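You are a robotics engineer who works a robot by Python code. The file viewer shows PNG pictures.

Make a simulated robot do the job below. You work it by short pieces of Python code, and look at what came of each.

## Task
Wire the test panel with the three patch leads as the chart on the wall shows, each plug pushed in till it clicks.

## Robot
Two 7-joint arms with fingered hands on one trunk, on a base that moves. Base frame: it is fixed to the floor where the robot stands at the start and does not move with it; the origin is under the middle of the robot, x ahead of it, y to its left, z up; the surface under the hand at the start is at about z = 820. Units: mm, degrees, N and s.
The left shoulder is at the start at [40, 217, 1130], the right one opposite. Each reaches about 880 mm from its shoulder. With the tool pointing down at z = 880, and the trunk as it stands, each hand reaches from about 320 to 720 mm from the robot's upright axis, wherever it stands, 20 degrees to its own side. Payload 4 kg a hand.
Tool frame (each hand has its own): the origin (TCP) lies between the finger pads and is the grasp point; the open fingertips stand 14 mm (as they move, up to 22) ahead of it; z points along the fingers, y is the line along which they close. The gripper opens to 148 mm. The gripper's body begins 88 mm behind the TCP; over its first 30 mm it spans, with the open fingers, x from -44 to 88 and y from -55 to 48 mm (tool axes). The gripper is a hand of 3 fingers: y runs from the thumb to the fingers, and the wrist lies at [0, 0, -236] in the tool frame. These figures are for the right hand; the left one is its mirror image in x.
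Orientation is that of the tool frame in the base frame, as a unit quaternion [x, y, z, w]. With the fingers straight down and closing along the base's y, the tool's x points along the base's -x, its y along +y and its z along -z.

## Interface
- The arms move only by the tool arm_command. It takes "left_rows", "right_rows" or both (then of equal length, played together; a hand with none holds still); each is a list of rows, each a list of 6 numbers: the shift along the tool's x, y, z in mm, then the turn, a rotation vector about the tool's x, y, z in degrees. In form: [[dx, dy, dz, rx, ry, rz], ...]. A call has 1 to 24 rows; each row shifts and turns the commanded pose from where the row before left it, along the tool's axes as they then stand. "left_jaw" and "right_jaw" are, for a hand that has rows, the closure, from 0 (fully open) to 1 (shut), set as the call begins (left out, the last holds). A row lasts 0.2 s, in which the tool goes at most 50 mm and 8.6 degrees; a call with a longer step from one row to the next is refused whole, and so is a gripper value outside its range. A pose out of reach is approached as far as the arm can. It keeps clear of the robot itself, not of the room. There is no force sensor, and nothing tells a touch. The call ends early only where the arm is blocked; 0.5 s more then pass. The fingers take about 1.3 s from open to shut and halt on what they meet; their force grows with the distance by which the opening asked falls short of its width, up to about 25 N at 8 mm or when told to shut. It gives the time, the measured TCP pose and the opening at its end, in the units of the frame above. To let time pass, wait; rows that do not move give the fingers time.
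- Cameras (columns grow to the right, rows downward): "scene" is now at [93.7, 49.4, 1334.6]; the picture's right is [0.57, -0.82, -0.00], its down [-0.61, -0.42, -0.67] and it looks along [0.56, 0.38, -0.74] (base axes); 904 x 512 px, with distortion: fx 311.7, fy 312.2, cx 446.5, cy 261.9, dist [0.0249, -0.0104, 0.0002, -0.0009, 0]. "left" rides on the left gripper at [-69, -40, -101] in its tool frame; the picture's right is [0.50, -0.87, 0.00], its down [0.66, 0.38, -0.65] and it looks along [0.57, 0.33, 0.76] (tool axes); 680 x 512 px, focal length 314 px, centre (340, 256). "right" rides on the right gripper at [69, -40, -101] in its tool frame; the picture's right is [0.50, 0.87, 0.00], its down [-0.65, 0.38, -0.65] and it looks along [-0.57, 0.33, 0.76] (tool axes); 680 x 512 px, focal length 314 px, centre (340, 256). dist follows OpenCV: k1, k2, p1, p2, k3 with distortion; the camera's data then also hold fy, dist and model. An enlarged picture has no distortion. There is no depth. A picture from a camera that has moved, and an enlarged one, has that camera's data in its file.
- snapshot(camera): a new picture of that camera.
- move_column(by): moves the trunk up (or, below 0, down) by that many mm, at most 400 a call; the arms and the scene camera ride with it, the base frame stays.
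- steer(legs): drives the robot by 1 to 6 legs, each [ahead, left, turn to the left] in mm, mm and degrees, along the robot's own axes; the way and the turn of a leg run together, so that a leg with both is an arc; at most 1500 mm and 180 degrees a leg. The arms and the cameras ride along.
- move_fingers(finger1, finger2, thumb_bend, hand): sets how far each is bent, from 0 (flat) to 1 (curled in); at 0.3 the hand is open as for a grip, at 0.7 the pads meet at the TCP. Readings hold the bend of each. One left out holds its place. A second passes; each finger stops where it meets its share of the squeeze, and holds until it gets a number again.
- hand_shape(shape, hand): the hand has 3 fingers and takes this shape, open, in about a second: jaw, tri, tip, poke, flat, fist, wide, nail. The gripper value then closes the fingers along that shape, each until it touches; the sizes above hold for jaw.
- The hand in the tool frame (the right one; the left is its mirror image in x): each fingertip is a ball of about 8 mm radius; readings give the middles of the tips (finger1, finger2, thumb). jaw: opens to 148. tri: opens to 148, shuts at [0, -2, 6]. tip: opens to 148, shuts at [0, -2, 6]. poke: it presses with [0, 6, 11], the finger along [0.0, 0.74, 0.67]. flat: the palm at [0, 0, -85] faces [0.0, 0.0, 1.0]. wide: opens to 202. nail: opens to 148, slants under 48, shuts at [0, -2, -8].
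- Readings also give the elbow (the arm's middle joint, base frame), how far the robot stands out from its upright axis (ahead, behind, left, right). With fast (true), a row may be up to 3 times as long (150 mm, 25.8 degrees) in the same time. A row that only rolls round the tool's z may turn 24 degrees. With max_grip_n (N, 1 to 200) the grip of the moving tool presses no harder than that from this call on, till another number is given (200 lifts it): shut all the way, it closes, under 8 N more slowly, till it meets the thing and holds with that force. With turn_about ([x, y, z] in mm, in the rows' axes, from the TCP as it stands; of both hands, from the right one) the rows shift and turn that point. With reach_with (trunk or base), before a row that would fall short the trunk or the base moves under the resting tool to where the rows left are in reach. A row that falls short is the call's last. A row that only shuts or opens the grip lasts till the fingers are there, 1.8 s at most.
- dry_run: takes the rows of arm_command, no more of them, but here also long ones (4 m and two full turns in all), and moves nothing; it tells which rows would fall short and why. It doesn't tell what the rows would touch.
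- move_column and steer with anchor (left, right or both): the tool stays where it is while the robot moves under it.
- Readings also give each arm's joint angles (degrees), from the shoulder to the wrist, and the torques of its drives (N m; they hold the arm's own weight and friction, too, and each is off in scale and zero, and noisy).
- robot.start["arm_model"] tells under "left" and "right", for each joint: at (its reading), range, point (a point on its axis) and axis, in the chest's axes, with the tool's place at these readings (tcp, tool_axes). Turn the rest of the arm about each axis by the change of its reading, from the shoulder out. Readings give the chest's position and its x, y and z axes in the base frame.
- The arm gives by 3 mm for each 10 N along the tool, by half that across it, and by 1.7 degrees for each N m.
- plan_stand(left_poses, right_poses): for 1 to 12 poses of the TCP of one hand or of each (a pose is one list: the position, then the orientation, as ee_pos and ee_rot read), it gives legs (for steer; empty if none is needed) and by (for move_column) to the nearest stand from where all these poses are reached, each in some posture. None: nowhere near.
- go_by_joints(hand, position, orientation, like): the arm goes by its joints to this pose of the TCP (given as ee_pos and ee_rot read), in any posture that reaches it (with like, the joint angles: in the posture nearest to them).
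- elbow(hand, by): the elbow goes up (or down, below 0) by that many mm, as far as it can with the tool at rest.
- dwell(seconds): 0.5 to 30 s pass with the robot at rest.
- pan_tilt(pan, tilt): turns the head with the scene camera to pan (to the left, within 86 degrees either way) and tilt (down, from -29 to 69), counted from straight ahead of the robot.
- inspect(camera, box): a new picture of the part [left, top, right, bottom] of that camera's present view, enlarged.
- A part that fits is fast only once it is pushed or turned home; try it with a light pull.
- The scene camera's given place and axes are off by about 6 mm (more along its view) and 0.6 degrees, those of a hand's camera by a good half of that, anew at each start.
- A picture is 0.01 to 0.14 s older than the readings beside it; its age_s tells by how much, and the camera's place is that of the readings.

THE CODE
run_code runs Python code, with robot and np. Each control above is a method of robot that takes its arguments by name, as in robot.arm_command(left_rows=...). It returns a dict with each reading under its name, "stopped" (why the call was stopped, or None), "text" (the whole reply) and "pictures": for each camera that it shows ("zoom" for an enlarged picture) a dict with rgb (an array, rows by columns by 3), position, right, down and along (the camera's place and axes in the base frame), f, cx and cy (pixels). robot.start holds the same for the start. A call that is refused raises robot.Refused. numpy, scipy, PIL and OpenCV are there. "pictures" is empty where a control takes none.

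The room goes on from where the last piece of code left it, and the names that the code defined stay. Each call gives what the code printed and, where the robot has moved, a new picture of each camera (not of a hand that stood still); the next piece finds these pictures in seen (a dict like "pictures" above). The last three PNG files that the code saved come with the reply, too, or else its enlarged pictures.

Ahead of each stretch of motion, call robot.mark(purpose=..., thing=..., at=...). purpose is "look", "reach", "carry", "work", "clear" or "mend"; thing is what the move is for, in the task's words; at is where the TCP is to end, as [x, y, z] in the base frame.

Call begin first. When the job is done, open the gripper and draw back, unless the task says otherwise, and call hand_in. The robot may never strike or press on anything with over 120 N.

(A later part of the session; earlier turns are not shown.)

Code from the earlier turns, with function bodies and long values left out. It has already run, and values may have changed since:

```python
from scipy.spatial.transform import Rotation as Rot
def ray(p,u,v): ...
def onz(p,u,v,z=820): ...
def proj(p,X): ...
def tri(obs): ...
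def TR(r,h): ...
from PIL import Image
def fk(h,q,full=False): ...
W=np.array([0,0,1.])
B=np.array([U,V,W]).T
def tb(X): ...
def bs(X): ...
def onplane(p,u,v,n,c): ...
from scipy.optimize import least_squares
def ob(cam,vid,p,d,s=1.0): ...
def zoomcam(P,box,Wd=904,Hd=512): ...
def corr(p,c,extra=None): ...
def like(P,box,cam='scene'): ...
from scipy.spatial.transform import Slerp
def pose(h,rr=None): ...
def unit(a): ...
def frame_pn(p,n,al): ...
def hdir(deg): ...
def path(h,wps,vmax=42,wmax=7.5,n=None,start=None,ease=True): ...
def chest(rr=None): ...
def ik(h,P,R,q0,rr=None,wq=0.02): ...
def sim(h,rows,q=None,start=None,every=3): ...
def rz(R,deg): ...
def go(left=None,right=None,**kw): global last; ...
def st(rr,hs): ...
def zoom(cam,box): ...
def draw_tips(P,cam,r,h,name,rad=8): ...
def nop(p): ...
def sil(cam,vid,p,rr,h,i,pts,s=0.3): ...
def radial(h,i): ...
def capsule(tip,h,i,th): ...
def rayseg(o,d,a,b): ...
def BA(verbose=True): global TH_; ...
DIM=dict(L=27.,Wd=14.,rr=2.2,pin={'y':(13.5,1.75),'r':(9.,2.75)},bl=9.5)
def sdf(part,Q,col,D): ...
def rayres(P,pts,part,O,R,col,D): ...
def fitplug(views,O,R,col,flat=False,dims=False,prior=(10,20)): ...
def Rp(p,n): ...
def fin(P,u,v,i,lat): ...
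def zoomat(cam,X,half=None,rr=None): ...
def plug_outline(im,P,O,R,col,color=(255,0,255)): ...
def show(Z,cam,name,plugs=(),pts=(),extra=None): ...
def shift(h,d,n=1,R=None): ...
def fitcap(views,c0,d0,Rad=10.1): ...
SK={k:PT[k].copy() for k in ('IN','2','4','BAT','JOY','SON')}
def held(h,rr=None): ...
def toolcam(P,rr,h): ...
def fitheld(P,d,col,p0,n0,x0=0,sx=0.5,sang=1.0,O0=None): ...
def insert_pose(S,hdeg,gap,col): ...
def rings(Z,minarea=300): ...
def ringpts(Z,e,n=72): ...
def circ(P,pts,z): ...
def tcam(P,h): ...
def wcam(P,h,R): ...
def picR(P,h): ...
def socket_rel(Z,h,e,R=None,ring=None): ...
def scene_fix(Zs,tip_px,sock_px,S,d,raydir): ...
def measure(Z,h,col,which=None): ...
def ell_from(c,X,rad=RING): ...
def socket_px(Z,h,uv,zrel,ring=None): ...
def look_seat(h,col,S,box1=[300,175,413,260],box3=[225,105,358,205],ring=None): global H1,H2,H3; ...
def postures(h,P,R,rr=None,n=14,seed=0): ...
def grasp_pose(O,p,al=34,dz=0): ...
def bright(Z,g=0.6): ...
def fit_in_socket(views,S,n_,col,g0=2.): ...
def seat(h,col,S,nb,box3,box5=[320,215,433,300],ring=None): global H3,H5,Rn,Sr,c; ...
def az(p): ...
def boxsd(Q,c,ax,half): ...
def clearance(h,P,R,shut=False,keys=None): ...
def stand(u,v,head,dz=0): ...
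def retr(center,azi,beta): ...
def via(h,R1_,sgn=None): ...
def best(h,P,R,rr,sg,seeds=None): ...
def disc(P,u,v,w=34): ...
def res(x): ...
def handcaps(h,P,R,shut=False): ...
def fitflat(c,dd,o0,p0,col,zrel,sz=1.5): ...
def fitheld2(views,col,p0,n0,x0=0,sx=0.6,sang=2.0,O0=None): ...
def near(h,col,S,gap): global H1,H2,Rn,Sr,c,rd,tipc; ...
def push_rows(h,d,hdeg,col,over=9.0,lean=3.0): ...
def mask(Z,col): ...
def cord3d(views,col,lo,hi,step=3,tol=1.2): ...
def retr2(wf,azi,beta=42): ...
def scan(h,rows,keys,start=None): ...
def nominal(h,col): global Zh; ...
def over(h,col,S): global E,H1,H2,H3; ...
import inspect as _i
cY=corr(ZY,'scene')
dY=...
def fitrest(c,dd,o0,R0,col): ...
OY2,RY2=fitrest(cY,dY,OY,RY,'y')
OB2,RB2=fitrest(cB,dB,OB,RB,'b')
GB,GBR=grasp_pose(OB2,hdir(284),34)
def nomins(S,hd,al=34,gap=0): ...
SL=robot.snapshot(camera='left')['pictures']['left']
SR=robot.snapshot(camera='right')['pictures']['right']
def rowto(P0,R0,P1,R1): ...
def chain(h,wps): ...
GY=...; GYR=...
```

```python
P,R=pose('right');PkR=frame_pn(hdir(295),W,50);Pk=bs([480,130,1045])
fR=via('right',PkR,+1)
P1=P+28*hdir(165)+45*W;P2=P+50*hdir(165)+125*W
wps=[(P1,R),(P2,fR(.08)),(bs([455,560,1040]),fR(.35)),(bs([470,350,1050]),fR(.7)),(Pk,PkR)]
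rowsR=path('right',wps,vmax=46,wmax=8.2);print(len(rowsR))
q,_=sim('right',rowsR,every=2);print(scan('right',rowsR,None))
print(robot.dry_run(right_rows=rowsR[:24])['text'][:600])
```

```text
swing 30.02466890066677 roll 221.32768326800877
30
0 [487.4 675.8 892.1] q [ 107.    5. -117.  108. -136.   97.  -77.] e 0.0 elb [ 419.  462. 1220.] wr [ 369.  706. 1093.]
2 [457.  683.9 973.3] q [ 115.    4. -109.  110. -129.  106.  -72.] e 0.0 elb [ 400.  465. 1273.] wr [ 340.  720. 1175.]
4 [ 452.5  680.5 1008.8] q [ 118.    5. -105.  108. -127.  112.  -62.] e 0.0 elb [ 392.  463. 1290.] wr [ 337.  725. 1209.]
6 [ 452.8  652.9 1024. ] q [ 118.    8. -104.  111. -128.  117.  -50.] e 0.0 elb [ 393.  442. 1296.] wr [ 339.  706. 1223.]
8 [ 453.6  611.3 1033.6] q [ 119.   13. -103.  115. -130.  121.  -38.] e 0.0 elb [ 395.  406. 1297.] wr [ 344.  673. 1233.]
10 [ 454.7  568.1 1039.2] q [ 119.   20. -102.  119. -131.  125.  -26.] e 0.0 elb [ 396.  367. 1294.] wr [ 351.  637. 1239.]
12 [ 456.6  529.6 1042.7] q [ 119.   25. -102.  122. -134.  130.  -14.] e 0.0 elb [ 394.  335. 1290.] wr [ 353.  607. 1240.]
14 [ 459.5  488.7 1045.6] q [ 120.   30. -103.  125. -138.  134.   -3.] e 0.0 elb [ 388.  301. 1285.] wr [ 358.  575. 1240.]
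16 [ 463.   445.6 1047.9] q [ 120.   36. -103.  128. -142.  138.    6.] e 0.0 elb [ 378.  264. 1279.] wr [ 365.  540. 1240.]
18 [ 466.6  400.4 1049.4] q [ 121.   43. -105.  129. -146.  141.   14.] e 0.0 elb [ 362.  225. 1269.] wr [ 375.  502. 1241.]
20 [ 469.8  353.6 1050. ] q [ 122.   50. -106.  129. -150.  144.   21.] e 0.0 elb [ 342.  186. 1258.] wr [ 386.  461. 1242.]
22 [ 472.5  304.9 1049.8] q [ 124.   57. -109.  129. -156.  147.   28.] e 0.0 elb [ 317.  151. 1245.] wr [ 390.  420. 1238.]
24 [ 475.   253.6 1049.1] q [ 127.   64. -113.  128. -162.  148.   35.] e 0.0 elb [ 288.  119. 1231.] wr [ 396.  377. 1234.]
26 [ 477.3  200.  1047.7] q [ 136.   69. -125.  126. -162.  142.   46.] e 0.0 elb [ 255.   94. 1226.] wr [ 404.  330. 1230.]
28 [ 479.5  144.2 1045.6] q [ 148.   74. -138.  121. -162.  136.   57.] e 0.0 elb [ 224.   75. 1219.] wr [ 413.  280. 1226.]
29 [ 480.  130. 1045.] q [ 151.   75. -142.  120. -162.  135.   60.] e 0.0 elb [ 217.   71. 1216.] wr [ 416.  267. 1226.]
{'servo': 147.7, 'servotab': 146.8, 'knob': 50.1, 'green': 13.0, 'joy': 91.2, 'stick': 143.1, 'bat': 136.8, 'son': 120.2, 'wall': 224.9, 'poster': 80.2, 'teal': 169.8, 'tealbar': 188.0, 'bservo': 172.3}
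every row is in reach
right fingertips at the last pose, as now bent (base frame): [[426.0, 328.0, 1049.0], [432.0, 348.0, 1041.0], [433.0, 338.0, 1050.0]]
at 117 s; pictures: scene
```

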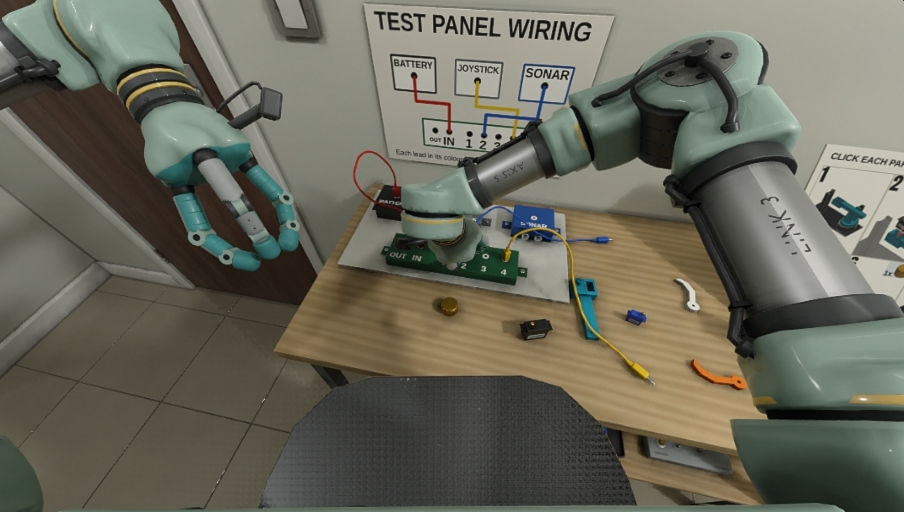

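```python
PkR=frame_pn(hdir(335),W,50);Pk=bs([520,170,1040])
fR=via('right',PkR,+1)
wps=[(P1,R),(P2,fR(.06)),(bs([465,560,1035]),fR(.35)),(bs([490,360,1045]),fR(.7)),(Pk,PkR)]
rowsR=path('right',wps,vmax=47,wmax=8.4);print(len(rowsR))
q,_=sim('right',rowsR,every=4);print(scan('right',rowsR,['wall','poster']))
for al in (36,40):
  GB,GBR=grasp_pose(OB2,hdir(284),al);print(al,clearance('right',GB,GBR,keys=['son','wall']))
  for hd in (240,260,280):
    SP,SR_=nomins(SK['SON'],hd,al);mid=Slerp([0,1],Rot.from_matrix([GBR,SR_]))(.5).as_matrix()
    w2=wps+[(GB+60*W,GBR),(GB,GBR),(GB+50*W,GBR),(bs([630,440,950]),mid),(SP+40*W,SR_),(SP-10*W,SR_)]
    print(hd,robot.dry_run(right_rows=chain('right',w2))['text'].split('\n')[0][:300],clearance('right',SP,SR_,True,keys=['son','wall','poster']))
```

```text
swing 10.682848291448991 roll 187.83432053669407
29
0 [488.9 675.3 889.2] q [ 106.    5. -117.  108. -137.   97.  -77.] e 0.0 elb [ 419.  462. 1218.] wr [ 370.  706. 1091.]
4 [ 452.9  680.4 1007.9] q [ 118.    6. -106.  111. -128.  109.  -66.] e 0.0 elb [ 393.  455. 1292.] wr [ 332.  714. 1207.]
8 [ 459.5  612.3 1029.2] q [ 119.   17. -103.  120. -133.  116.  -43.] e 0.0 elb [ 397.  387. 1294.] wr [ 335.  651. 1225.]
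12 [ 468.3  530.3 1037.7] q [ 118.   30. -101.  129. -139.  122.  -22.] e 0.0 elb [ 391.  303. 1280.] wr [ 341.  574. 1231.]
16 [ 478.8  443.7 1043.1] q [ 118.   45. -100.  135. -146.  126.   -6.] e 0.0 elb [ 363.  214. 1254.] wr [ 348.  492. 1233.]
20 [ 491.1  351.8 1045. ] q [ 117.   62.  -99.  136. -152.  128.    7.] e 0.0 elb [ 309.  132. 1215.] wr [ 359.  406. 1232.]
24 [ 505.6  256.9 1043.6] q [ 114.   77.  -95.  132. -155.  122.   19.] e 0.0 elb [ 241.   74. 1171.] wr [ 369.  316. 1227.]
28 [ 520.  170. 1040.] q [ 113.   87.  -94.  124. -154.  112.   32.] e 0.0 elb [ 188.   49. 1144.] wr [ 383.  234. 1221.]
{'wall': 191.0, 'poster': 53.1}
36 {'son': np.float64(2.4), 'wall': np.float64(64.9)}
240 every row is in reach {'son': np.float64(-5.9), 'wall': np.float64(67.2), 'poster': np.float64(224.6)}
260 every row is in reach {'son': np.float64(-5.9), 'wall': np.float64(56.4), 'poster': np.float64(201.4)}
280 every row is in reach {'son': np.float64(-5.9), 'wall': np.float64(36.5), 'poster': np.float64(203.0)}
40 {'son': np.float64(11.8), 'wall': np.float64(64.6)}
240 every row is in reach {'son': np.float64(-7.5), 'wall': np.float64(69.4), 'poster': np.float64(212.7)}
260 every row is in reach {'son': np.float64(-7.5), 'wall': np.float64(57.2), 'poster': np.float64(187.4)}
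280 every row is in reach {'son': np.float64(-7.5), 'wall': np.float64(34.0), 'poster': np.float64(190.1)}
at 117 s; pictures: scene
```

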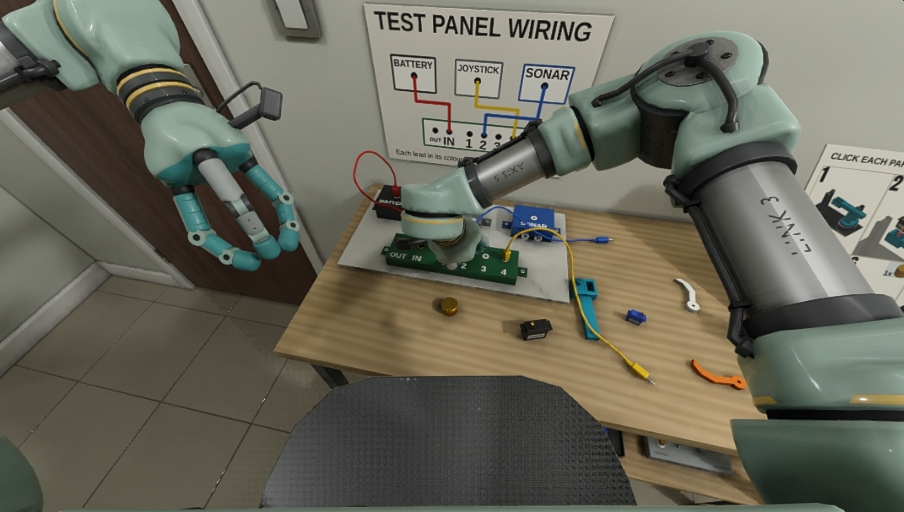

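```python
Pk=bs([495,185,1040])
wpsR=[(P1,R),(P2,fR(.06)),(bs([465,560,1035]),fR(.35)),(bs([480,360,1045]),fR(.7)),(Pk,PkR)]
cr=chain('right',wpsR)
for al in (36,):
  GY,GYR=grasp_pose(OY2,hdir(233),al)
  for hd in (210,220,230,240):
    JP,JR=nomins(SK['JOY'],hd,al)
    wps=[(bs([340,450,1000]),GYR),(GY+20*W,GYR),(GY,GYR),(GY+60*W,GYR),(bs([480,470,980]),frame_pn(unit(hdir(225)-W),unit(hdir(225)+W),al)),(bs([600,600,980]),JR),(JP+40*W,JR),(JP-10*W,JR)]
    cl=chain('left',wps)
    r=robot.dry_run(left_rows=[[0]*6]*5+cl,right_rows=cr+[[0]*6]*len(cl));print(al,hd,r['text'].split('\n')[0][:500])
```

```text
36 210 left hand would fall short: row 10, 11 (row 10: joint 2 at its end (1 is at the shoulder); short by 24.0 mm and 6.0 degrees; the last pose is in reach with the trunk moved by -50.0 mm; with reach_with the robot looks for a place from which the rows are in reach)
36 220 left hand would fall short: row 10, 11 (row 10: joint 2 at its end (1 is at the shoulder); short by 24.0 mm and 6.0 degrees; the last pose is in reach with the trunk moved by -50.0 mm; with reach_with the robot looks for a place from which the rows are in reach)
36 230 left hand would fall short: row 10, 11 (row 10: joint 2 at its end (1 is at the shoulder); short by 24.0 mm and 6.0 degrees; the last pose is in reach with the trunk moved by -100.0 mm; with reach_with the robot looks for a place from which the rows are in reach)
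36 240 left hand would fall short: row 10, 11, 12 (row 10: joint 2 at its end (1 is at the shoulder); short by 24.0 mm and 6.0 degrees; the last pose is in reach with the trunk moved by -150.0 mm; with reach_with the robot looks for a place from which the rows are in reach)
at 117 s; pictures: scene
```

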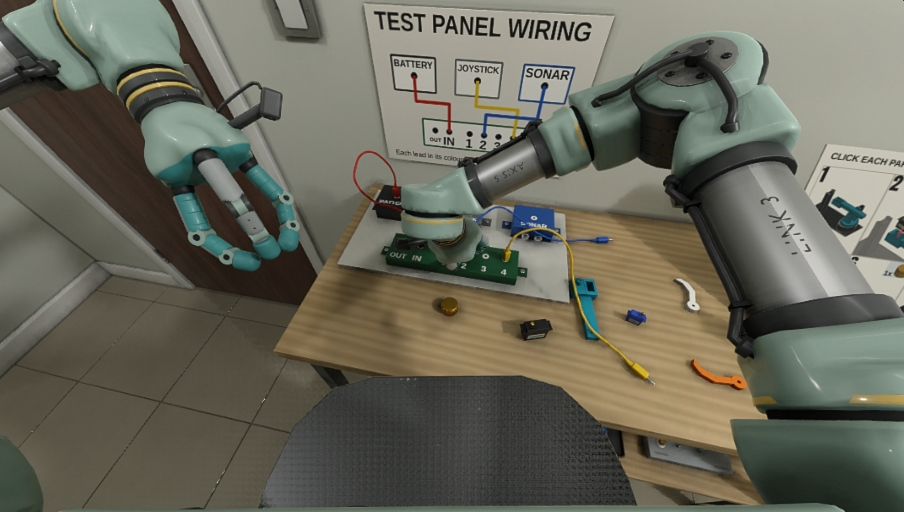

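```python
Pk=bs([490,380,1070]);PkR=rz(frame_pn(-W,hdir(170),44),0)
fR=via('right',PkR)
wpsR=[(P1,R),(P2,fR(.1)),(bs([460,600,1050]),fR(.5)),(Pk,PkR)]
rowsR=path('right',wpsR,vmax=42,wmax=8);print(len(rowsR));q,_=sim('right',rowsR,every=3);print(scan('right',rowsR,['wall','poster','green']))
print(robot.dry_run(right_rows=rowsR)['text'].split('\n')[0])
def ride(X,s0,s1):
    a=np.radians(s1[2]-s0[2]);d=tb(X)[:2]-s0[:2];return np.r_[np.array(s1[:2])+np.array([[np.cos(a),-np.sin(a)],[np.sin(a),np.cos(a)]])@d,X[2]]
s0=np.array([-15.8,599.4,12]);s1=np.array([-20,480,-10])
print('right after',ride(Pk,s0,s1).round(),'left after',ride(pose('left')[0],s0,s1).round())
rr=stand(*s1)
GY,GYR=grasp_pose(OY2,hdir(233),36);GB,GBR=grasp_pose(OB2,hdir(284),40)
print(best('left',GY,GYR,rr,1));print(best('left',bs([480,450,980]),frame_pn(unit(hdir(240)-W),unit(hdir(240)+W),36),rr,1));print(best('left',bs([620,560,980]),nomins(SK['JOY'],245,36)[1],rr,1))
print(best('left',*nomins(SK['JOY'],245,36),rr,1));print(best('left',GB,GBR,rr,1))
for hd in (230,250,260): print(hd,best('left',*nomins(SK['SON'],hd,40),rr,1))
```

```text
12
0 [488.5 675.5 889.8] q [ 106.    5. -117.  108. -137.   97.  -77.] e 0.0 elb [ 419.  462. 1219.] wr [ 370.  706. 1091.]
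3 [ 452.5  683.5 1004.6] q [ 120.    5. -108.  112. -126.  104.  -83.] e 0.0 elb [ 387.  460. 1302.] wr [ 327.  714. 1202.]
6 [ 463.6  567.8 1055.5] q [ 130.   22. -111.  129. -129.  105.  -87.] e 0.0 elb [ 364.  341. 1342.] wr [ 319.  598. 1240.]
9 [ 479.8  445.9 1068.3] q [ 138.   44. -120.  140. -136.  102.  -97.] e 0.0 elb [ 316.  208. 1326.] wr [ 324.  475. 1243.]
11 [ 490.  380. 1070.] q [ 143.   57. -127.  141. -140.  100. -108.] e 0.0 elb [ 275.  140. 1293.] wr [ 329.  409. 1240.]
{'green': 10.8, 'wall': 223.7, 'poster': 227.7}
every row is in reach
right after [ 367.   87. 1070.] left after [ 344.  617. 1088.]
m 42 q [74, 29, -96, 101, -71, 53, -81] elb [401, 776, 1038]
m 47 q [103, 24, -94, 93, -103, 101, -74] elb [412, 747, 1205]
m 29 q [108, 10, -118, 70, -133, 120, -92] elb [410, 661, 1232]
m 25 q [100, 26, -122, 80, -138, 105, -83] elb [414, 760, 1174]
m 49 q [75, 26, -88, 70, -84, 43, -49] elb [406, 760, 1042]
230 m 25 q [99, 7, -122, 75, -138, 106, -84] elb [419, 638, 1175]
250 m 21 q [95, -1, -121, 51, -136, 118, -89] elb [411, 586, 1145]
260 m 15 q [91, -8, -121, 32, -137, 123, -95] elb [399, 548, 1120]
at 117 s; pictures: scene
```

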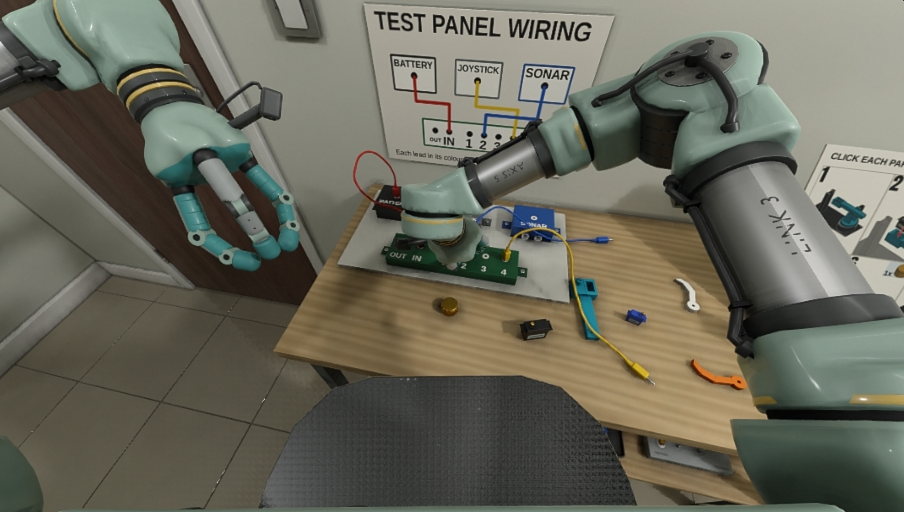

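```python
Pk=bs([535,365,1070])
wpsR=[(P1,R),(P2,fR(.1)),(bs([470,600,1050]),fR(.5)),(Pk,PkR)]
robot.mark(purpose='clear',thing='blue plug in socket 2',at=[float(x) for x in Pk.round()])
last=robot.move_fingers(finger1=0.63,finger2=0.63,thumb_bend=0.69,hand='right');print(last['right_fingertips'])
rowsR=path('right',wpsR,vmax=42,wmax=8)
rr=go(right=rowsR)
ZA=zoom('scene',[340,140,680,400]);Image.fromarray(ZA['rgb']).save('a.png');Image.fromarray(zoomat('scene',SK['2']+10*W,30)['rgb']).save('b.png')
```

```text
[[18.4, 9.3, 5.3], [-19.2, 9.7, 5.2], [0.3, -11.0, 6.1]]
t 121.9 stopped None
right [ 534.7  360.8 1069.5] z [0.684, -0.12, -0.72] y [0.708, -0.131, 0.694] open 12.3 [0.63, 0.63, 0.7] [[17.8, 11.2, 4.4], [-17.9, 9.8, 5.6], [0.3, -10.2, 6.1]] 
  q [141.5, 59.1, -129.2, 133.2, -140.7, 94.5, -114.1] elb [ 271.6  130.5 1277.7] tq [7.62, -10.09, 5.43, -2.68, -0.98, -0.02, -0.14]
at 122 s; pictures: scene, right, a.png, b.png
```

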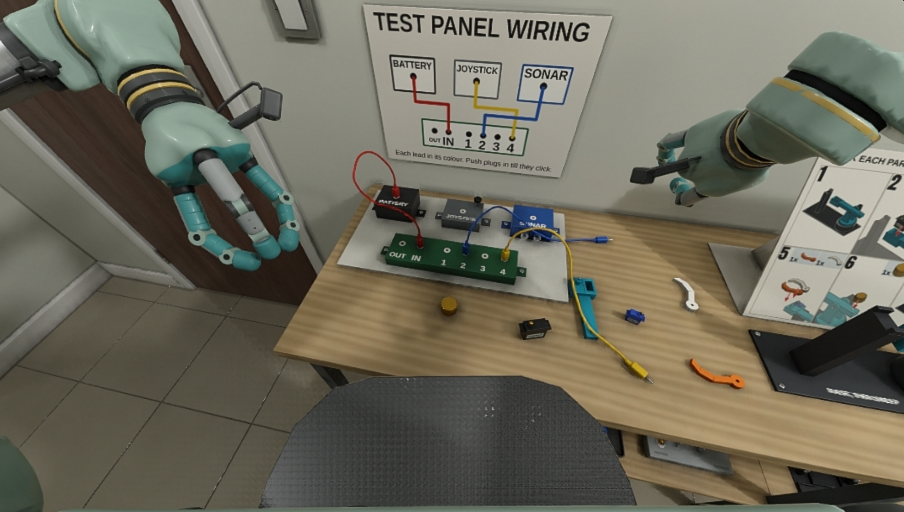

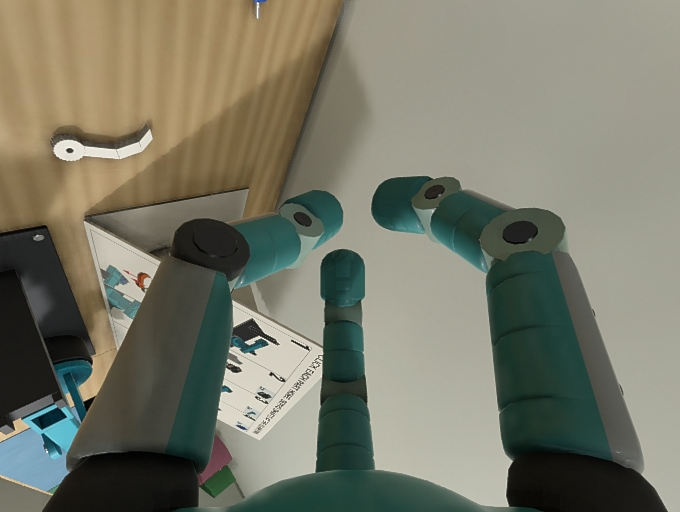

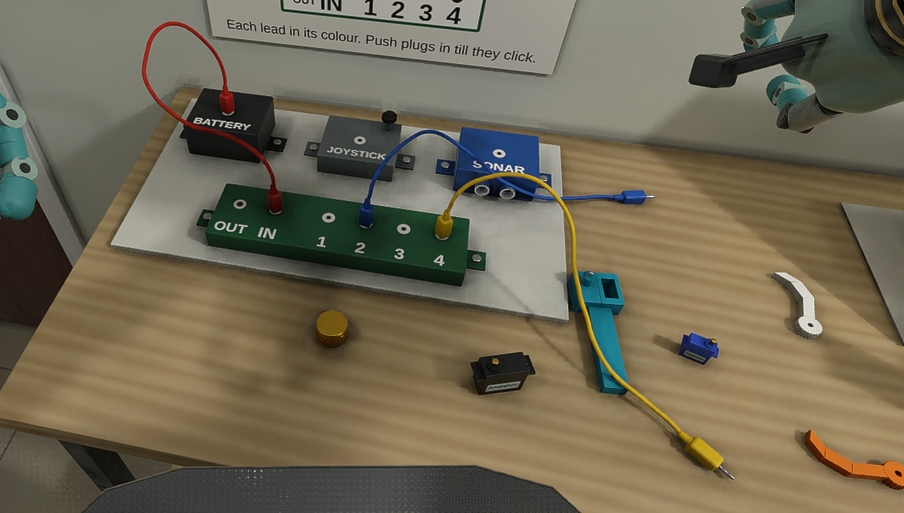

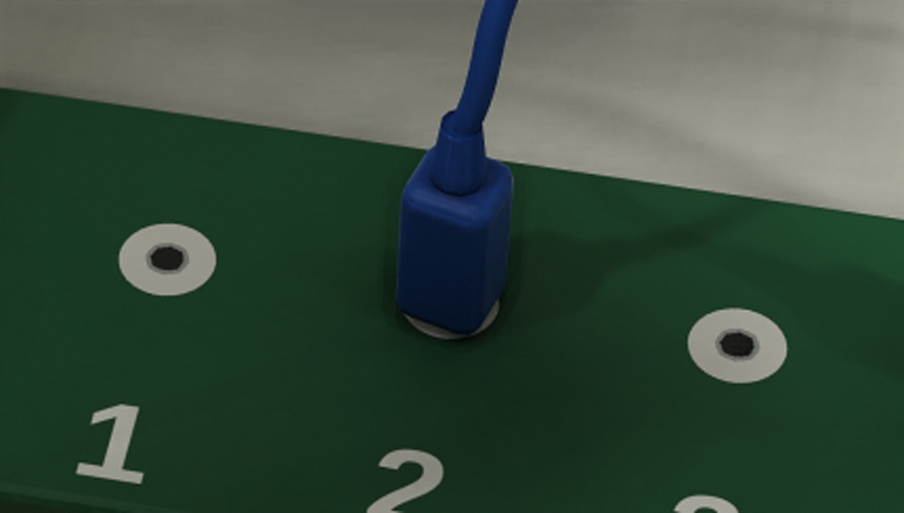

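```python
ZA0=zoom('scene',[440,180,680,400])
robot.mark(purpose='reach',thing='free yellow plug',at=[float(x) for x in bs([344,617,1088]).round()])
last=robot.steer(legs=[[-8,-120,-22]]);print(last['stopped'],last['t'],tb([*last['robot x, y, heading'][:2],0]),last['robot x, y, heading'][2]-7.6)
for h in ('left','right'): print(h,tb(pose(h)[0]),last[h+'_joint angles'])
ZA=zoomat('scene',bs([500,530,850]),150);Image.fromarray(ZA['rgb']).save('a.png');Image.fromarray(ZA0['rgb']).save('b.png');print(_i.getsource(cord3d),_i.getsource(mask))
```

```text
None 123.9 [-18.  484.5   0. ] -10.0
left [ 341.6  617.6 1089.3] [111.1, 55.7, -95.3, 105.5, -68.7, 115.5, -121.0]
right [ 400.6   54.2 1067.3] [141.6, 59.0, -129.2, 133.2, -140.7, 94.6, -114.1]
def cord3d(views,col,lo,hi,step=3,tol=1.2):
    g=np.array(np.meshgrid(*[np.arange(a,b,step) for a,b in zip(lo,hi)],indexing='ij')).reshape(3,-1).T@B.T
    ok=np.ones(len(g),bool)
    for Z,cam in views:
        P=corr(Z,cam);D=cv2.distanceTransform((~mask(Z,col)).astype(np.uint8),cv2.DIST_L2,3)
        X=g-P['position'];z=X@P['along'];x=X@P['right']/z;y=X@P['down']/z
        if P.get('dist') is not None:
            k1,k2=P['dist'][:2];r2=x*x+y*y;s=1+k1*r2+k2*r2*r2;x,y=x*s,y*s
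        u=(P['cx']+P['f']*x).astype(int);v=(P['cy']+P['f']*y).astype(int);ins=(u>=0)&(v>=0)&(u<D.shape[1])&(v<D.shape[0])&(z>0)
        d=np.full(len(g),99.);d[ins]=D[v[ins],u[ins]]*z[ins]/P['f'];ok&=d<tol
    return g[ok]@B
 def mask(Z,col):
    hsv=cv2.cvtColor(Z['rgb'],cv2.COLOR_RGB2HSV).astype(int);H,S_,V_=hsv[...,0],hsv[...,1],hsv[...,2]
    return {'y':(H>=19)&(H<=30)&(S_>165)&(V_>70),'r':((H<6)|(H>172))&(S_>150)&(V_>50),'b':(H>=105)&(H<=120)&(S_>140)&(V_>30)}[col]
at 124 s; pictures: scene, right, left, a.png, b.png
```

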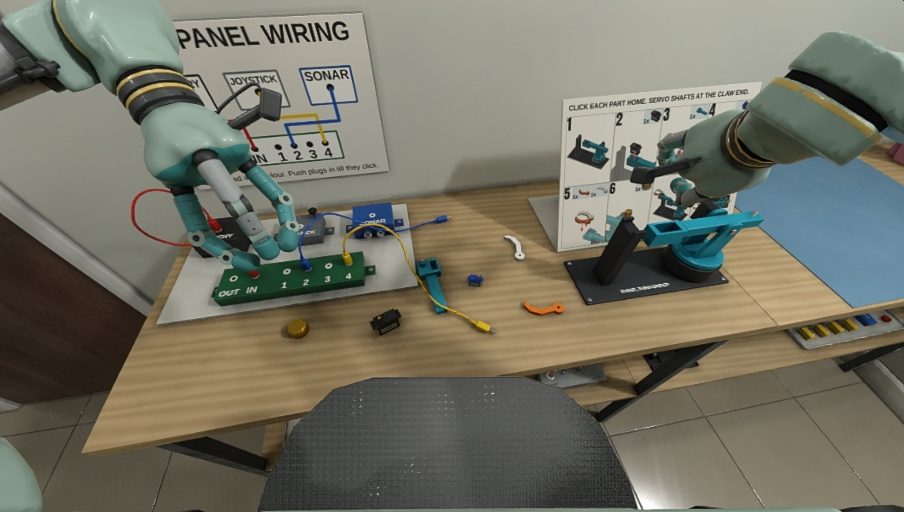

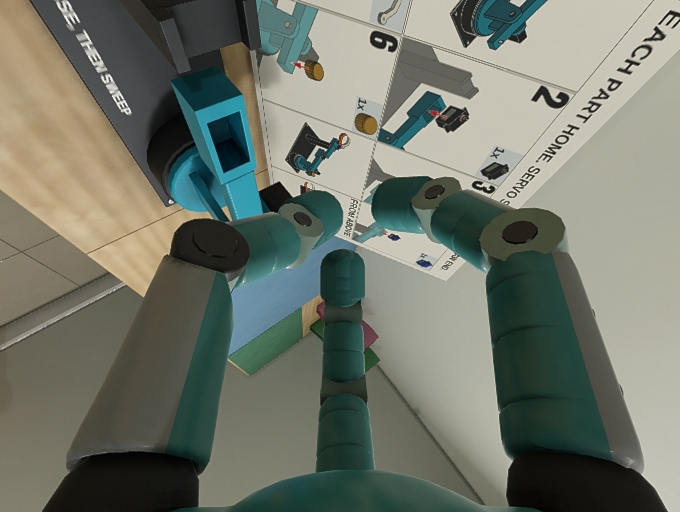

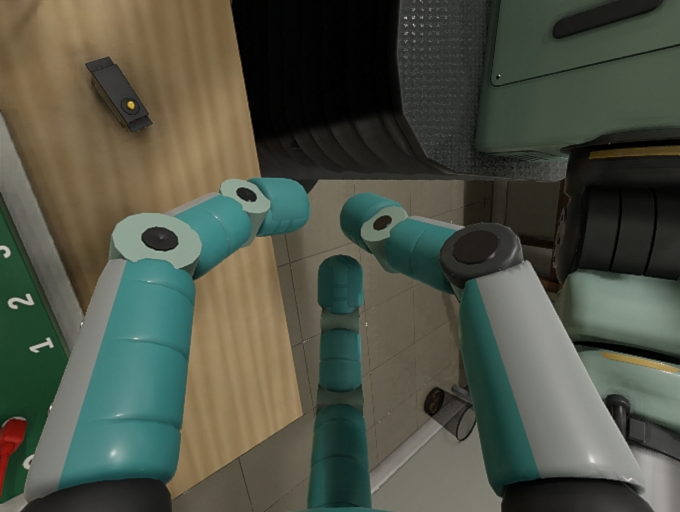

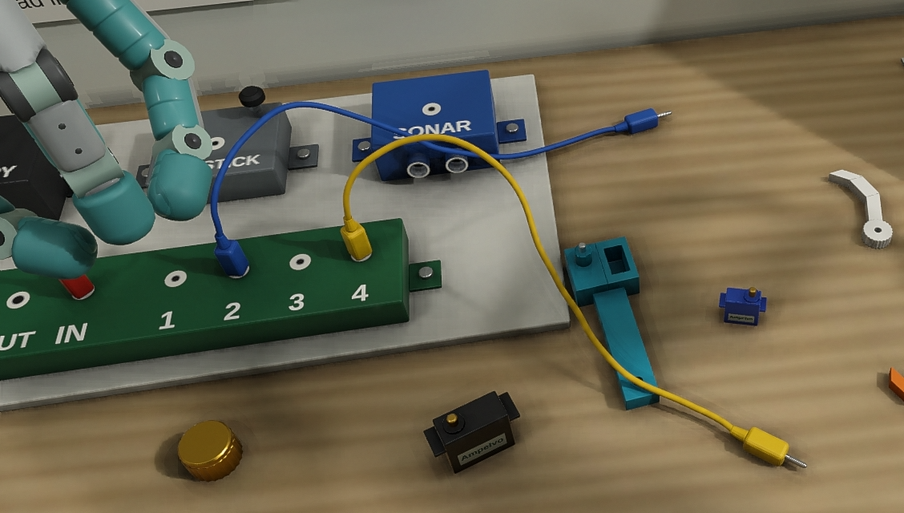

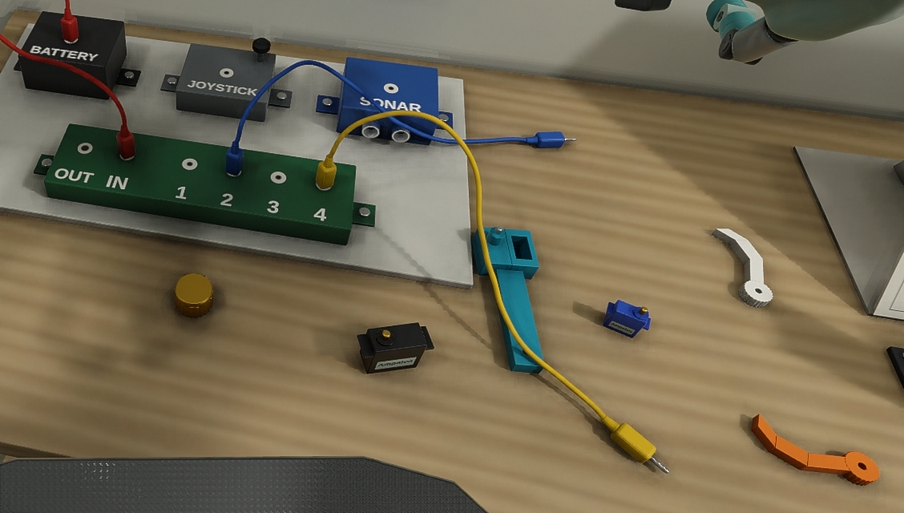

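```python
CY=cord3d([(ZA,'scene'),(ZA0,'scene')],'y',(310,320,820),(600,620,1000),step=2.5,tol=.8)
CB=cord3d([(ZA,'scene'),(ZA0,'scene')],'b',(490,360,820),(660,700,1000),step=2.5,tol=.8)
for v in range(350,600,15):
    m=CY[abs(CY[:,1]-v)<2.6]
    if len(m): print('y',v,m.min(0)[[0,2]].round(),m.max(0)[[0,2]].round())
for v in range(570,680,10):
    m=CB[(abs(CB[:,1]-v)<2.6)&(CB[:,2]>872)]
    if len(m): print('b',v,m.min(0)[[0,2]].round(),m.max(0)[[0,2]].round())
ZY2=zoomat('scene',OY2-10*RY2[:,0],30);ZB2=zoomat('scene',OB2-10*RB2[:,0],30)
show(ZY2,'scene','a.png',[(OY2,RY2,'y')]);show(ZB2,'scene','b.png',[(OB2,RB2,'b')]);Image.fromarray(ZY2['rgb']).save('c.png')
```

```text
y 350 [317. 820.] [352. 855.]
y 365 [310. 820.] [358. 880.]
y 380 [310. 820.] [372. 895.]
y 395 [342. 820.] [385. 865.]
y 410 [355. 820.] [395. 868.]
y 425 [362. 825.] [402. 870.]
y 440 [390. 832.] [428. 862.]
y 455 [417. 850.] [452. 882.]
y 470 [445. 875.] [495. 910.]
y 485 [482. 910.] [515. 940.]
y 500 [488. 920.] [530. 955.]
y 515 [475. 910.] [550. 978.]
y 530 [362. 848.] [598. 998.]
y 545 [482. 885.] [578. 972.]
y 560 [497. 908.] [548. 952.]
y 575 [502. 908.] [535. 935.]
y 590 [485. 820.] [558. 905.]
b 570 [490. 872.] [658. 998.]
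b 580 [490. 872.] [658. 998.]
b 590 [492. 872.] [610. 998.]
b 600 [490. 895.] [615. 998.]
b 610 [508. 890.] [625. 985.]
b 620 [552. 872.] [647. 950.]
b 630 [548. 872.] [645. 945.]
b 640 [537. 910.] [587. 942.]
b 650 [522. 912.] [570. 940.]
b 660 [490. 872.] [545. 930.]
b 670 [492. 872.] [535. 900.]
at 124 s; pictures: a.png, b.png, c.png
```

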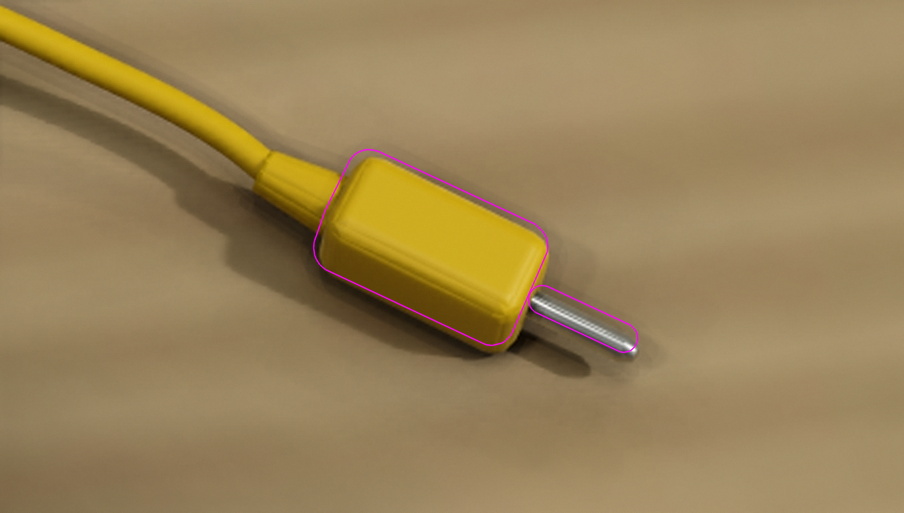

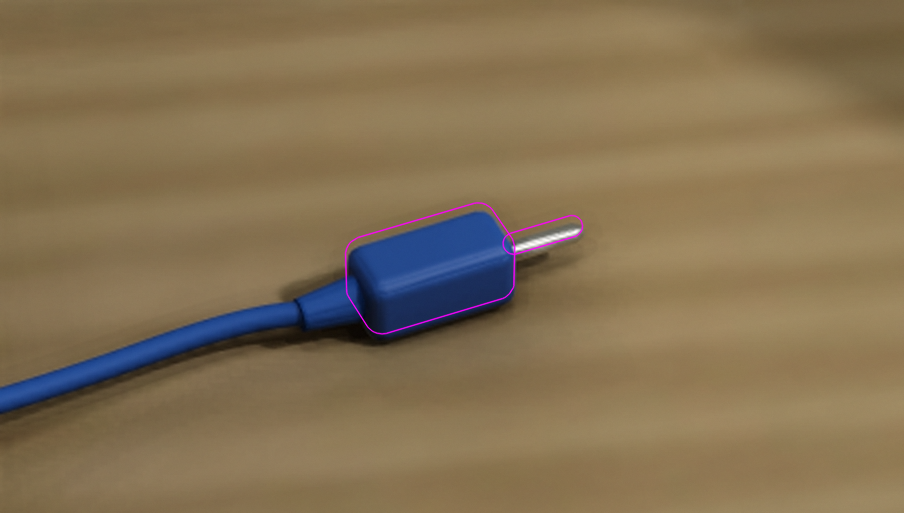

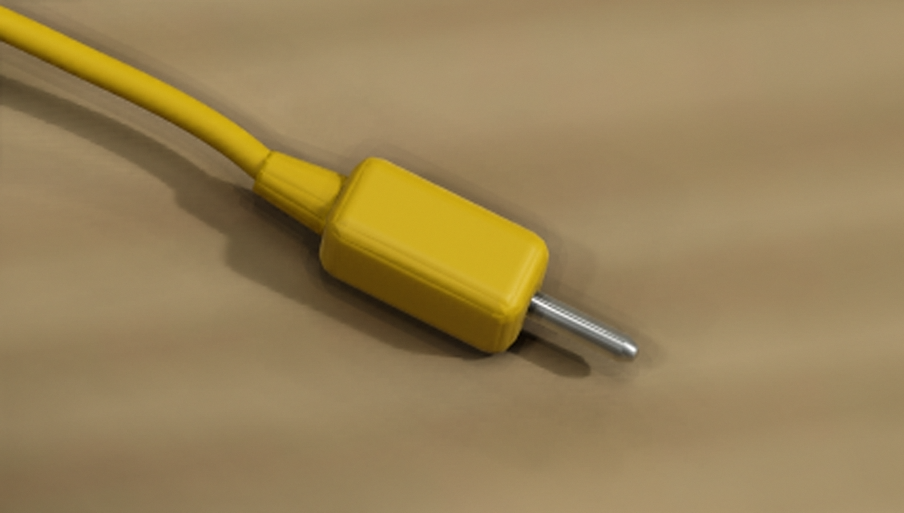

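```python
cY2=corr(ZY2,'scene')
dY2={'b':[(375,158),(400,167),(460,196),(525,227),(548,252),(519,337),(495,352),(470,343),(400,312),(335,281),(320,257),(358,164)],'p':[(555,299),(620,334),(637,352),(615,352),(550,319)]}
def fitmulti(vs,o0,R0,col):
    def un(x,i): return o0+np.r_[x[4+2*i:6+2*i],x[3]],R0@Rot.from_rotvec(np.radians(x[:3])).as_matrix()
    def res(x):
        out=[]
        for i,(c,dd) in enumerate(vs):
            o,r_=un(x,i)
            for part,pts in dd.items(): out+=list(np.array(rayres(c,pts,part,o,r_,col,DIM))/.2)
        L,Wd,rr=DIM['L'],DIM['Wd'],DIM['rr']
        low=min((o+r_@np.array([a,b_,-(Wd/2-rr)]))[2] for a in (-rr,-L+rr) for b_ in (-(Wd/2-rr),Wd/2-rr))-rr
        return np.r_[out,(low-820.2)/.3,x[:3]/15]
    s=least_squares(res,np.r_[.1,.1,0,0,np.zeros(2*len(vs))],jac='3-point',loss='soft_l1',f_scale=2);print('res',s.fun[:-4].round(1),'sd',np.sqrt(np.diag(np.linalg.inv(s.jac.T@s.jac)))[:3].round(1));return [un(s.x,i) for i in range(len(vs))]
fs=fitmulti([(cY,dY),(cY2,dY2)],OY2,RY2,'y')
for o,r_ in fs: print(tb(o),az(r_[:,0]),'pitch',np.degrees(np.arcsin(r_[2,0])),'roll',np.degrees(np.arcsin(r_[2,1])))
OY3,RY3=fs[1];show(ZY2,'scene','a.png',[(OY3,RY3,'y')])
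cord=np.array([[349,395,838],[372,417,845],[408,440,848],[435,455,866],[470,470,892],[498,485,925],[510,500,938],[515,520,945],[520,545,940],[520,560,930],[517,575,918]],float)
def cordclear(h,P,R,pts):
    out=[]
    for X in pts@B.T:
        m=999
        for a,b,r_ in handcaps(h,P,R):
            t=np.clip((X-a)@(b-a)/((b-a)@(b-a)),0,1);m=min(m,np.linalg.norm(X-a-t*(b-a))-r_)
        out.append(round(float(m)))
    return out
for al in (34,38):
    GY,GYR=grasp_pose(OY3,RY3[:,0],al);print(al,tb(GY),cordclear('left',GY,GYR,cord),clearance('left',GY,GYR,keys=['servo','teal','tealbar','bservo']))
```

```text
res [ 0.1  0.6  0.6 -1.1 -0.2 -0.1  1.3  1.  -1.1 -0.4 -0.6 -0.  -1.9 -2.7  0.1 -1.8 -3.5 -0.1  0.6  0.  -0.3 -1.3  0.6 -0.6 -0.5  0.7  0.6 -1.5 -0.9
 -1.5 -3.9 -1.4 -2.4 -3.7] sd [2.5 1.6 1.1]
[328.7 341.5 826.4] 233.2298355745669 pitch -3.860623543897512 roll 1.9869687823103282e-07
[327.6 341.5 826.4] 233.2298355745669 pitch -3.860623543897512 roll 1.9869687823103282e-07
34 [338.4 356.  839.1] [12, 20, 13, 9, 21, 22, 23, 23, 37, 48, 60] {'servo': np.float64(40.2), 'teal': np.float64(38.8), 'tealbar': np.float64(20.0), 'bservo': np.float64(13.2)}
38 [337.8 355.2 840.3] [12, 23, 22, 19, 32, 34, 35, 37, 52, 64, 77] {'servo': np.float64(48.0), 'teal': np.float64(47.1), 'tealbar': np.float64(24.6), 'bservo': np.float64(13.6)}
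at 124 s; pictures: a.png
```

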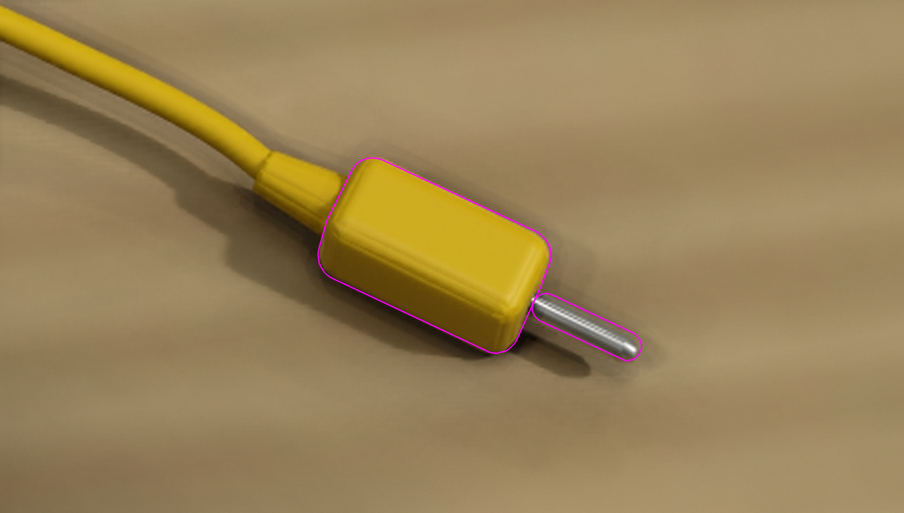

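```python
GY,GYR=grasp_pose(OY3,RY3[:,0],35)
fR=via('left',GYR)
wps=[(bs([339,450,985]),fR(.7)),(GY+bs([0,12,70]),GYR),(GY+18*W,GYR)]
rows=path('left',wps,vmax=42);print(len(rows),scan('left',rows,['servo','teal','tealbar','bservo']))
d=robot.dry_run(left_rows=rows)['text'].split('\n')[0];print(d)
if 'every row' in d:
    robot.mark(purpose='reach',thing='free yellow plug',at=[float(x) for x in GY.round()])
    rr=go(left=rows,left_jaw=0.82)
    Zh=zoom('left',[267,150,400,250]);show(Zh,'left','a.png',[(OY3,RY3,'y')]);Image.fromarray(bright(Zh,.8)).save('b.png')
    Zs=zoomat('scene',OY3-10*RY3[:,0],30);show(Zs,'scene','c.png',[(OY3,RY3,'y')])
```

```text
10 {'servo': 54.3, 'teal': 52.8, 'tealbar': 33.4, 'bservo': 15.5}
every row is in reach
t 126.4 stopped None
left [340.1 354.9 856.6] z [-0.492, -0.654, -0.575] y [0.342, 0.462, -0.818] open 28.0 [0.63, 0.63, 0.62] [[-17.6, 11.8, 5.6], [18.6, 10.9, 5.9], [-0.3, -21.5, 5.8]] 
  q [78.7, 28.8, -98.6, 102.6, -66.1, 51.4, -81.1] elb [ 402.1  782.2 1054.6] tq [16.23, 0.62, 6.61, 1.81, 0.31, -0.14, 0.01]
at 126 s; pictures: scene, left, a.png, b.png, c.png
```

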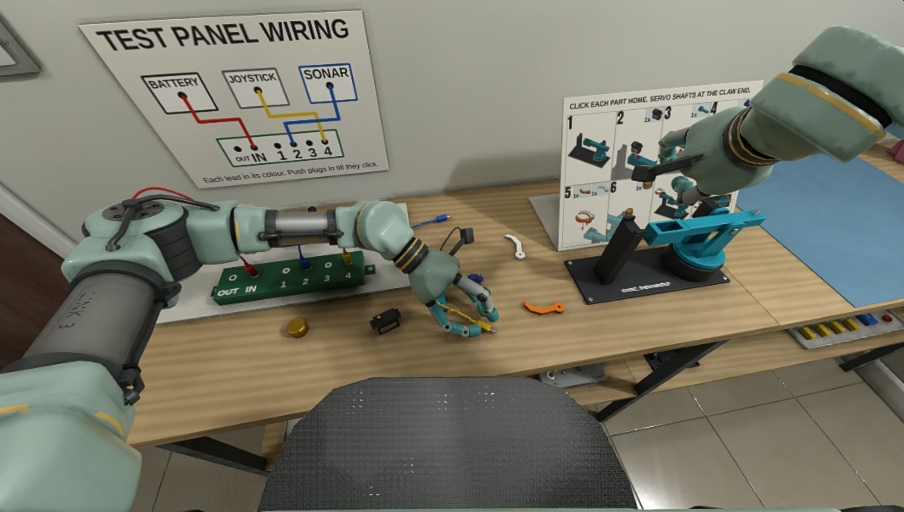

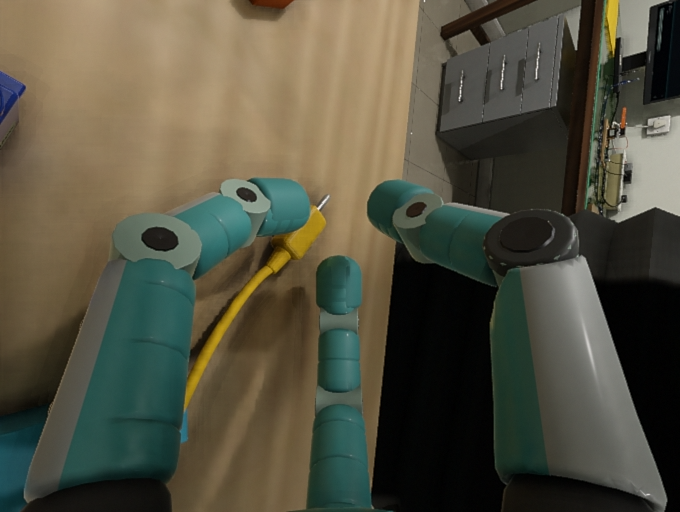

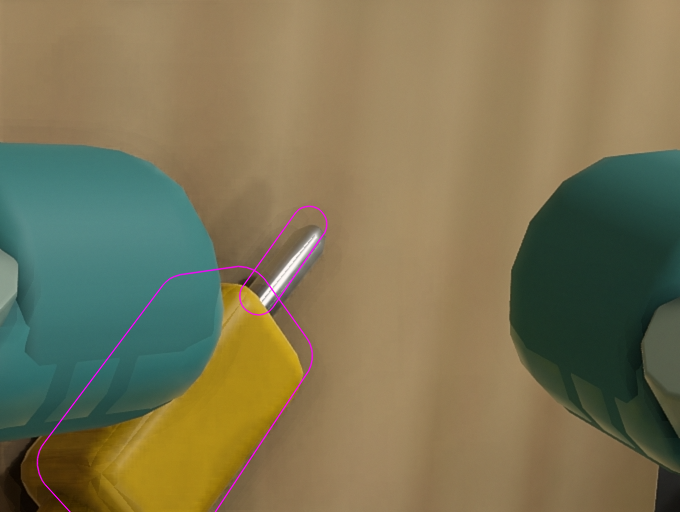

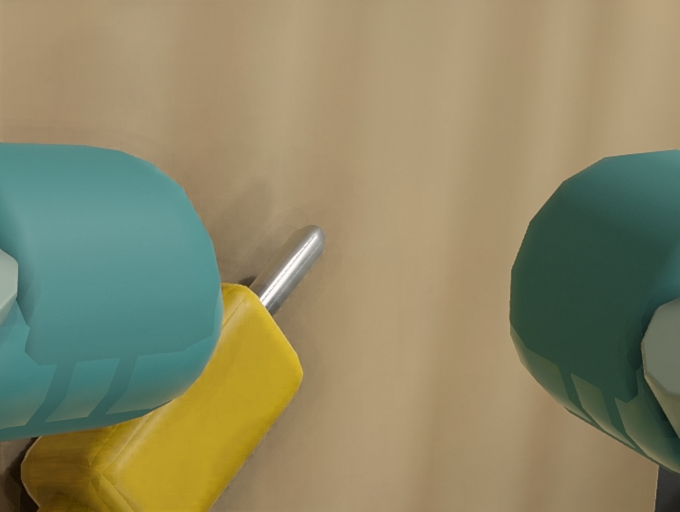

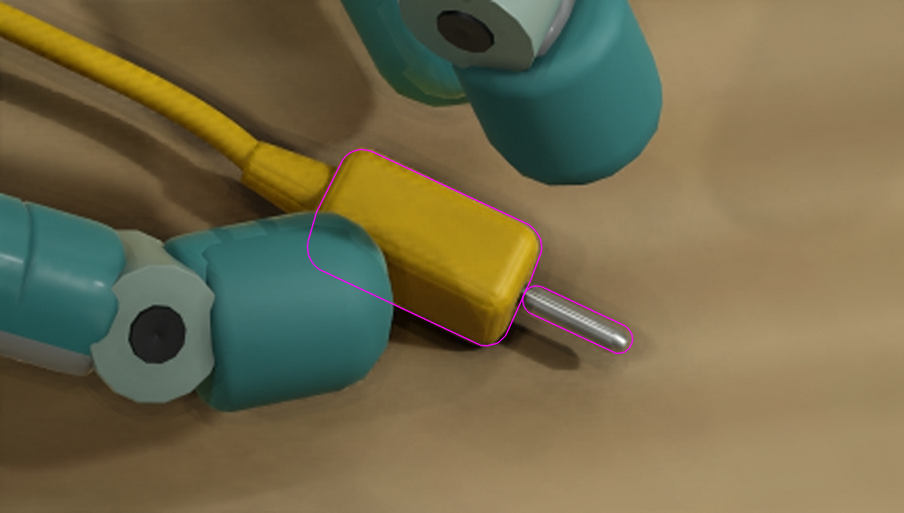

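```python
Zh=zoom('left',[245,185,358,270]);Image.fromarray(bright(Zh,.9)).save('a.png');show(Zh,'left','b.png',[(OY3,RY3,'y')])
```

```text
at 126 s; pictures: a.png, b.png
```

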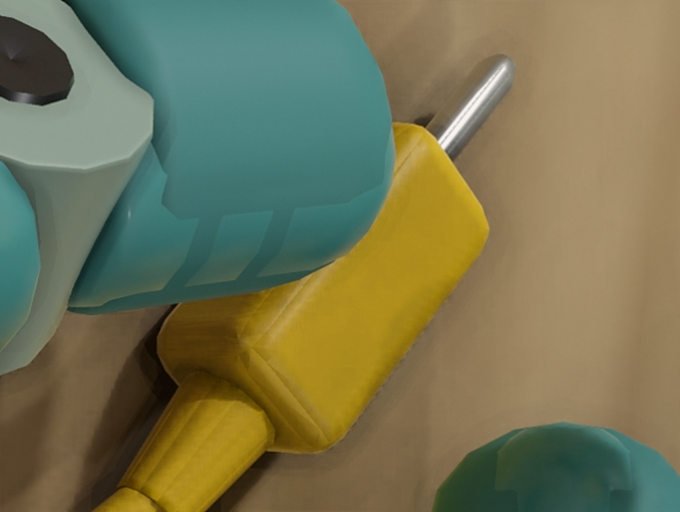

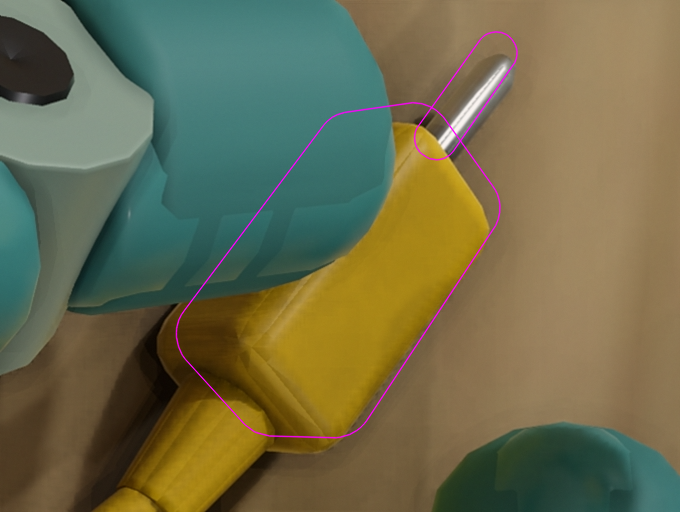

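```python
cH=corr(Zh,'left')
dH={'b':[(402,123),(425,127),(455,167),(483,207),(489,232),(450,289),(400,360),(345,434),(322,452),(280,451),(170,375),(157,345),(167,318)],'p':[(440,110),(470,76),(500,54),(514,68),(500,103),(470,141)]}
fs=fitmulti([(cY,dY),(cY2,dY2),(cH,dH)],OY3,RY3,'y')
for o,r_ in fs: print(tb(o),az(r_[:,0]),'pitch',np.degrees(np.arcsin(r_[2,0])),'roll',np.degrees(np.arcsin(r_[2,1])))
OY4,RY4=fs[2];show(Zh,'left','a.png',[(OY4,RY4,'y')])
P,R=pose('left');G4,G4R=grasp_pose(OY4,RY4[:,0],35);print('to go',tb(G4-P),'tool az',az(R[:,2]),'x tilt',np.degrees(np.arcsin(R[2,0])))
print('tips z',[(P+R@t)[2].round(1) for t in np.array(last['left_fingertips'])])
```

```text
res [ 0.2  0.6  0.7 -1.  -0.4 -0.2  1.4  1.  -1.  -0.6 -1.3 -0.3 -2.  -2.8 -0.6 -1.7 -3.4 -0.4  0.4  0.  -0.1 -0.8  0.5 -0.9 -0.7  0.9  1.1 -0.8 -0.9
 -1.  -3.2 -1.1 -3.2 -4.2 -0.5  0.4 -0.1  0.1 -0.1 -1.1 -0.1  0.  -0.1 -0.3 -0.3 -0.3 -0.1 -0.  -0.8 -0.4 -0.9  0.  -0. ] sd [1.8 0.4 0.2]
[328.7 341.5 826.3] 231.45346430890896 pitch -1.3489405347084844 roll -9.232540566515638e-07
[327.6 341.5 826.3] 231.45346430890896 pitch -1.3489405347084844 roll -9.232540566515638e-07
[328.  343.1 826.3] 231.45346430890896 pitch -1.3489405347084844 roll -9.232540566515638e-07
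to go [ -1.    2.1 -17.2] tool az 233.02761031301418 x tilt 0.21808471709768124
tips z [np.float64(843.7), np.float64(844.4), np.float64(870.9)]
at 126 s; pictures: a.png
```

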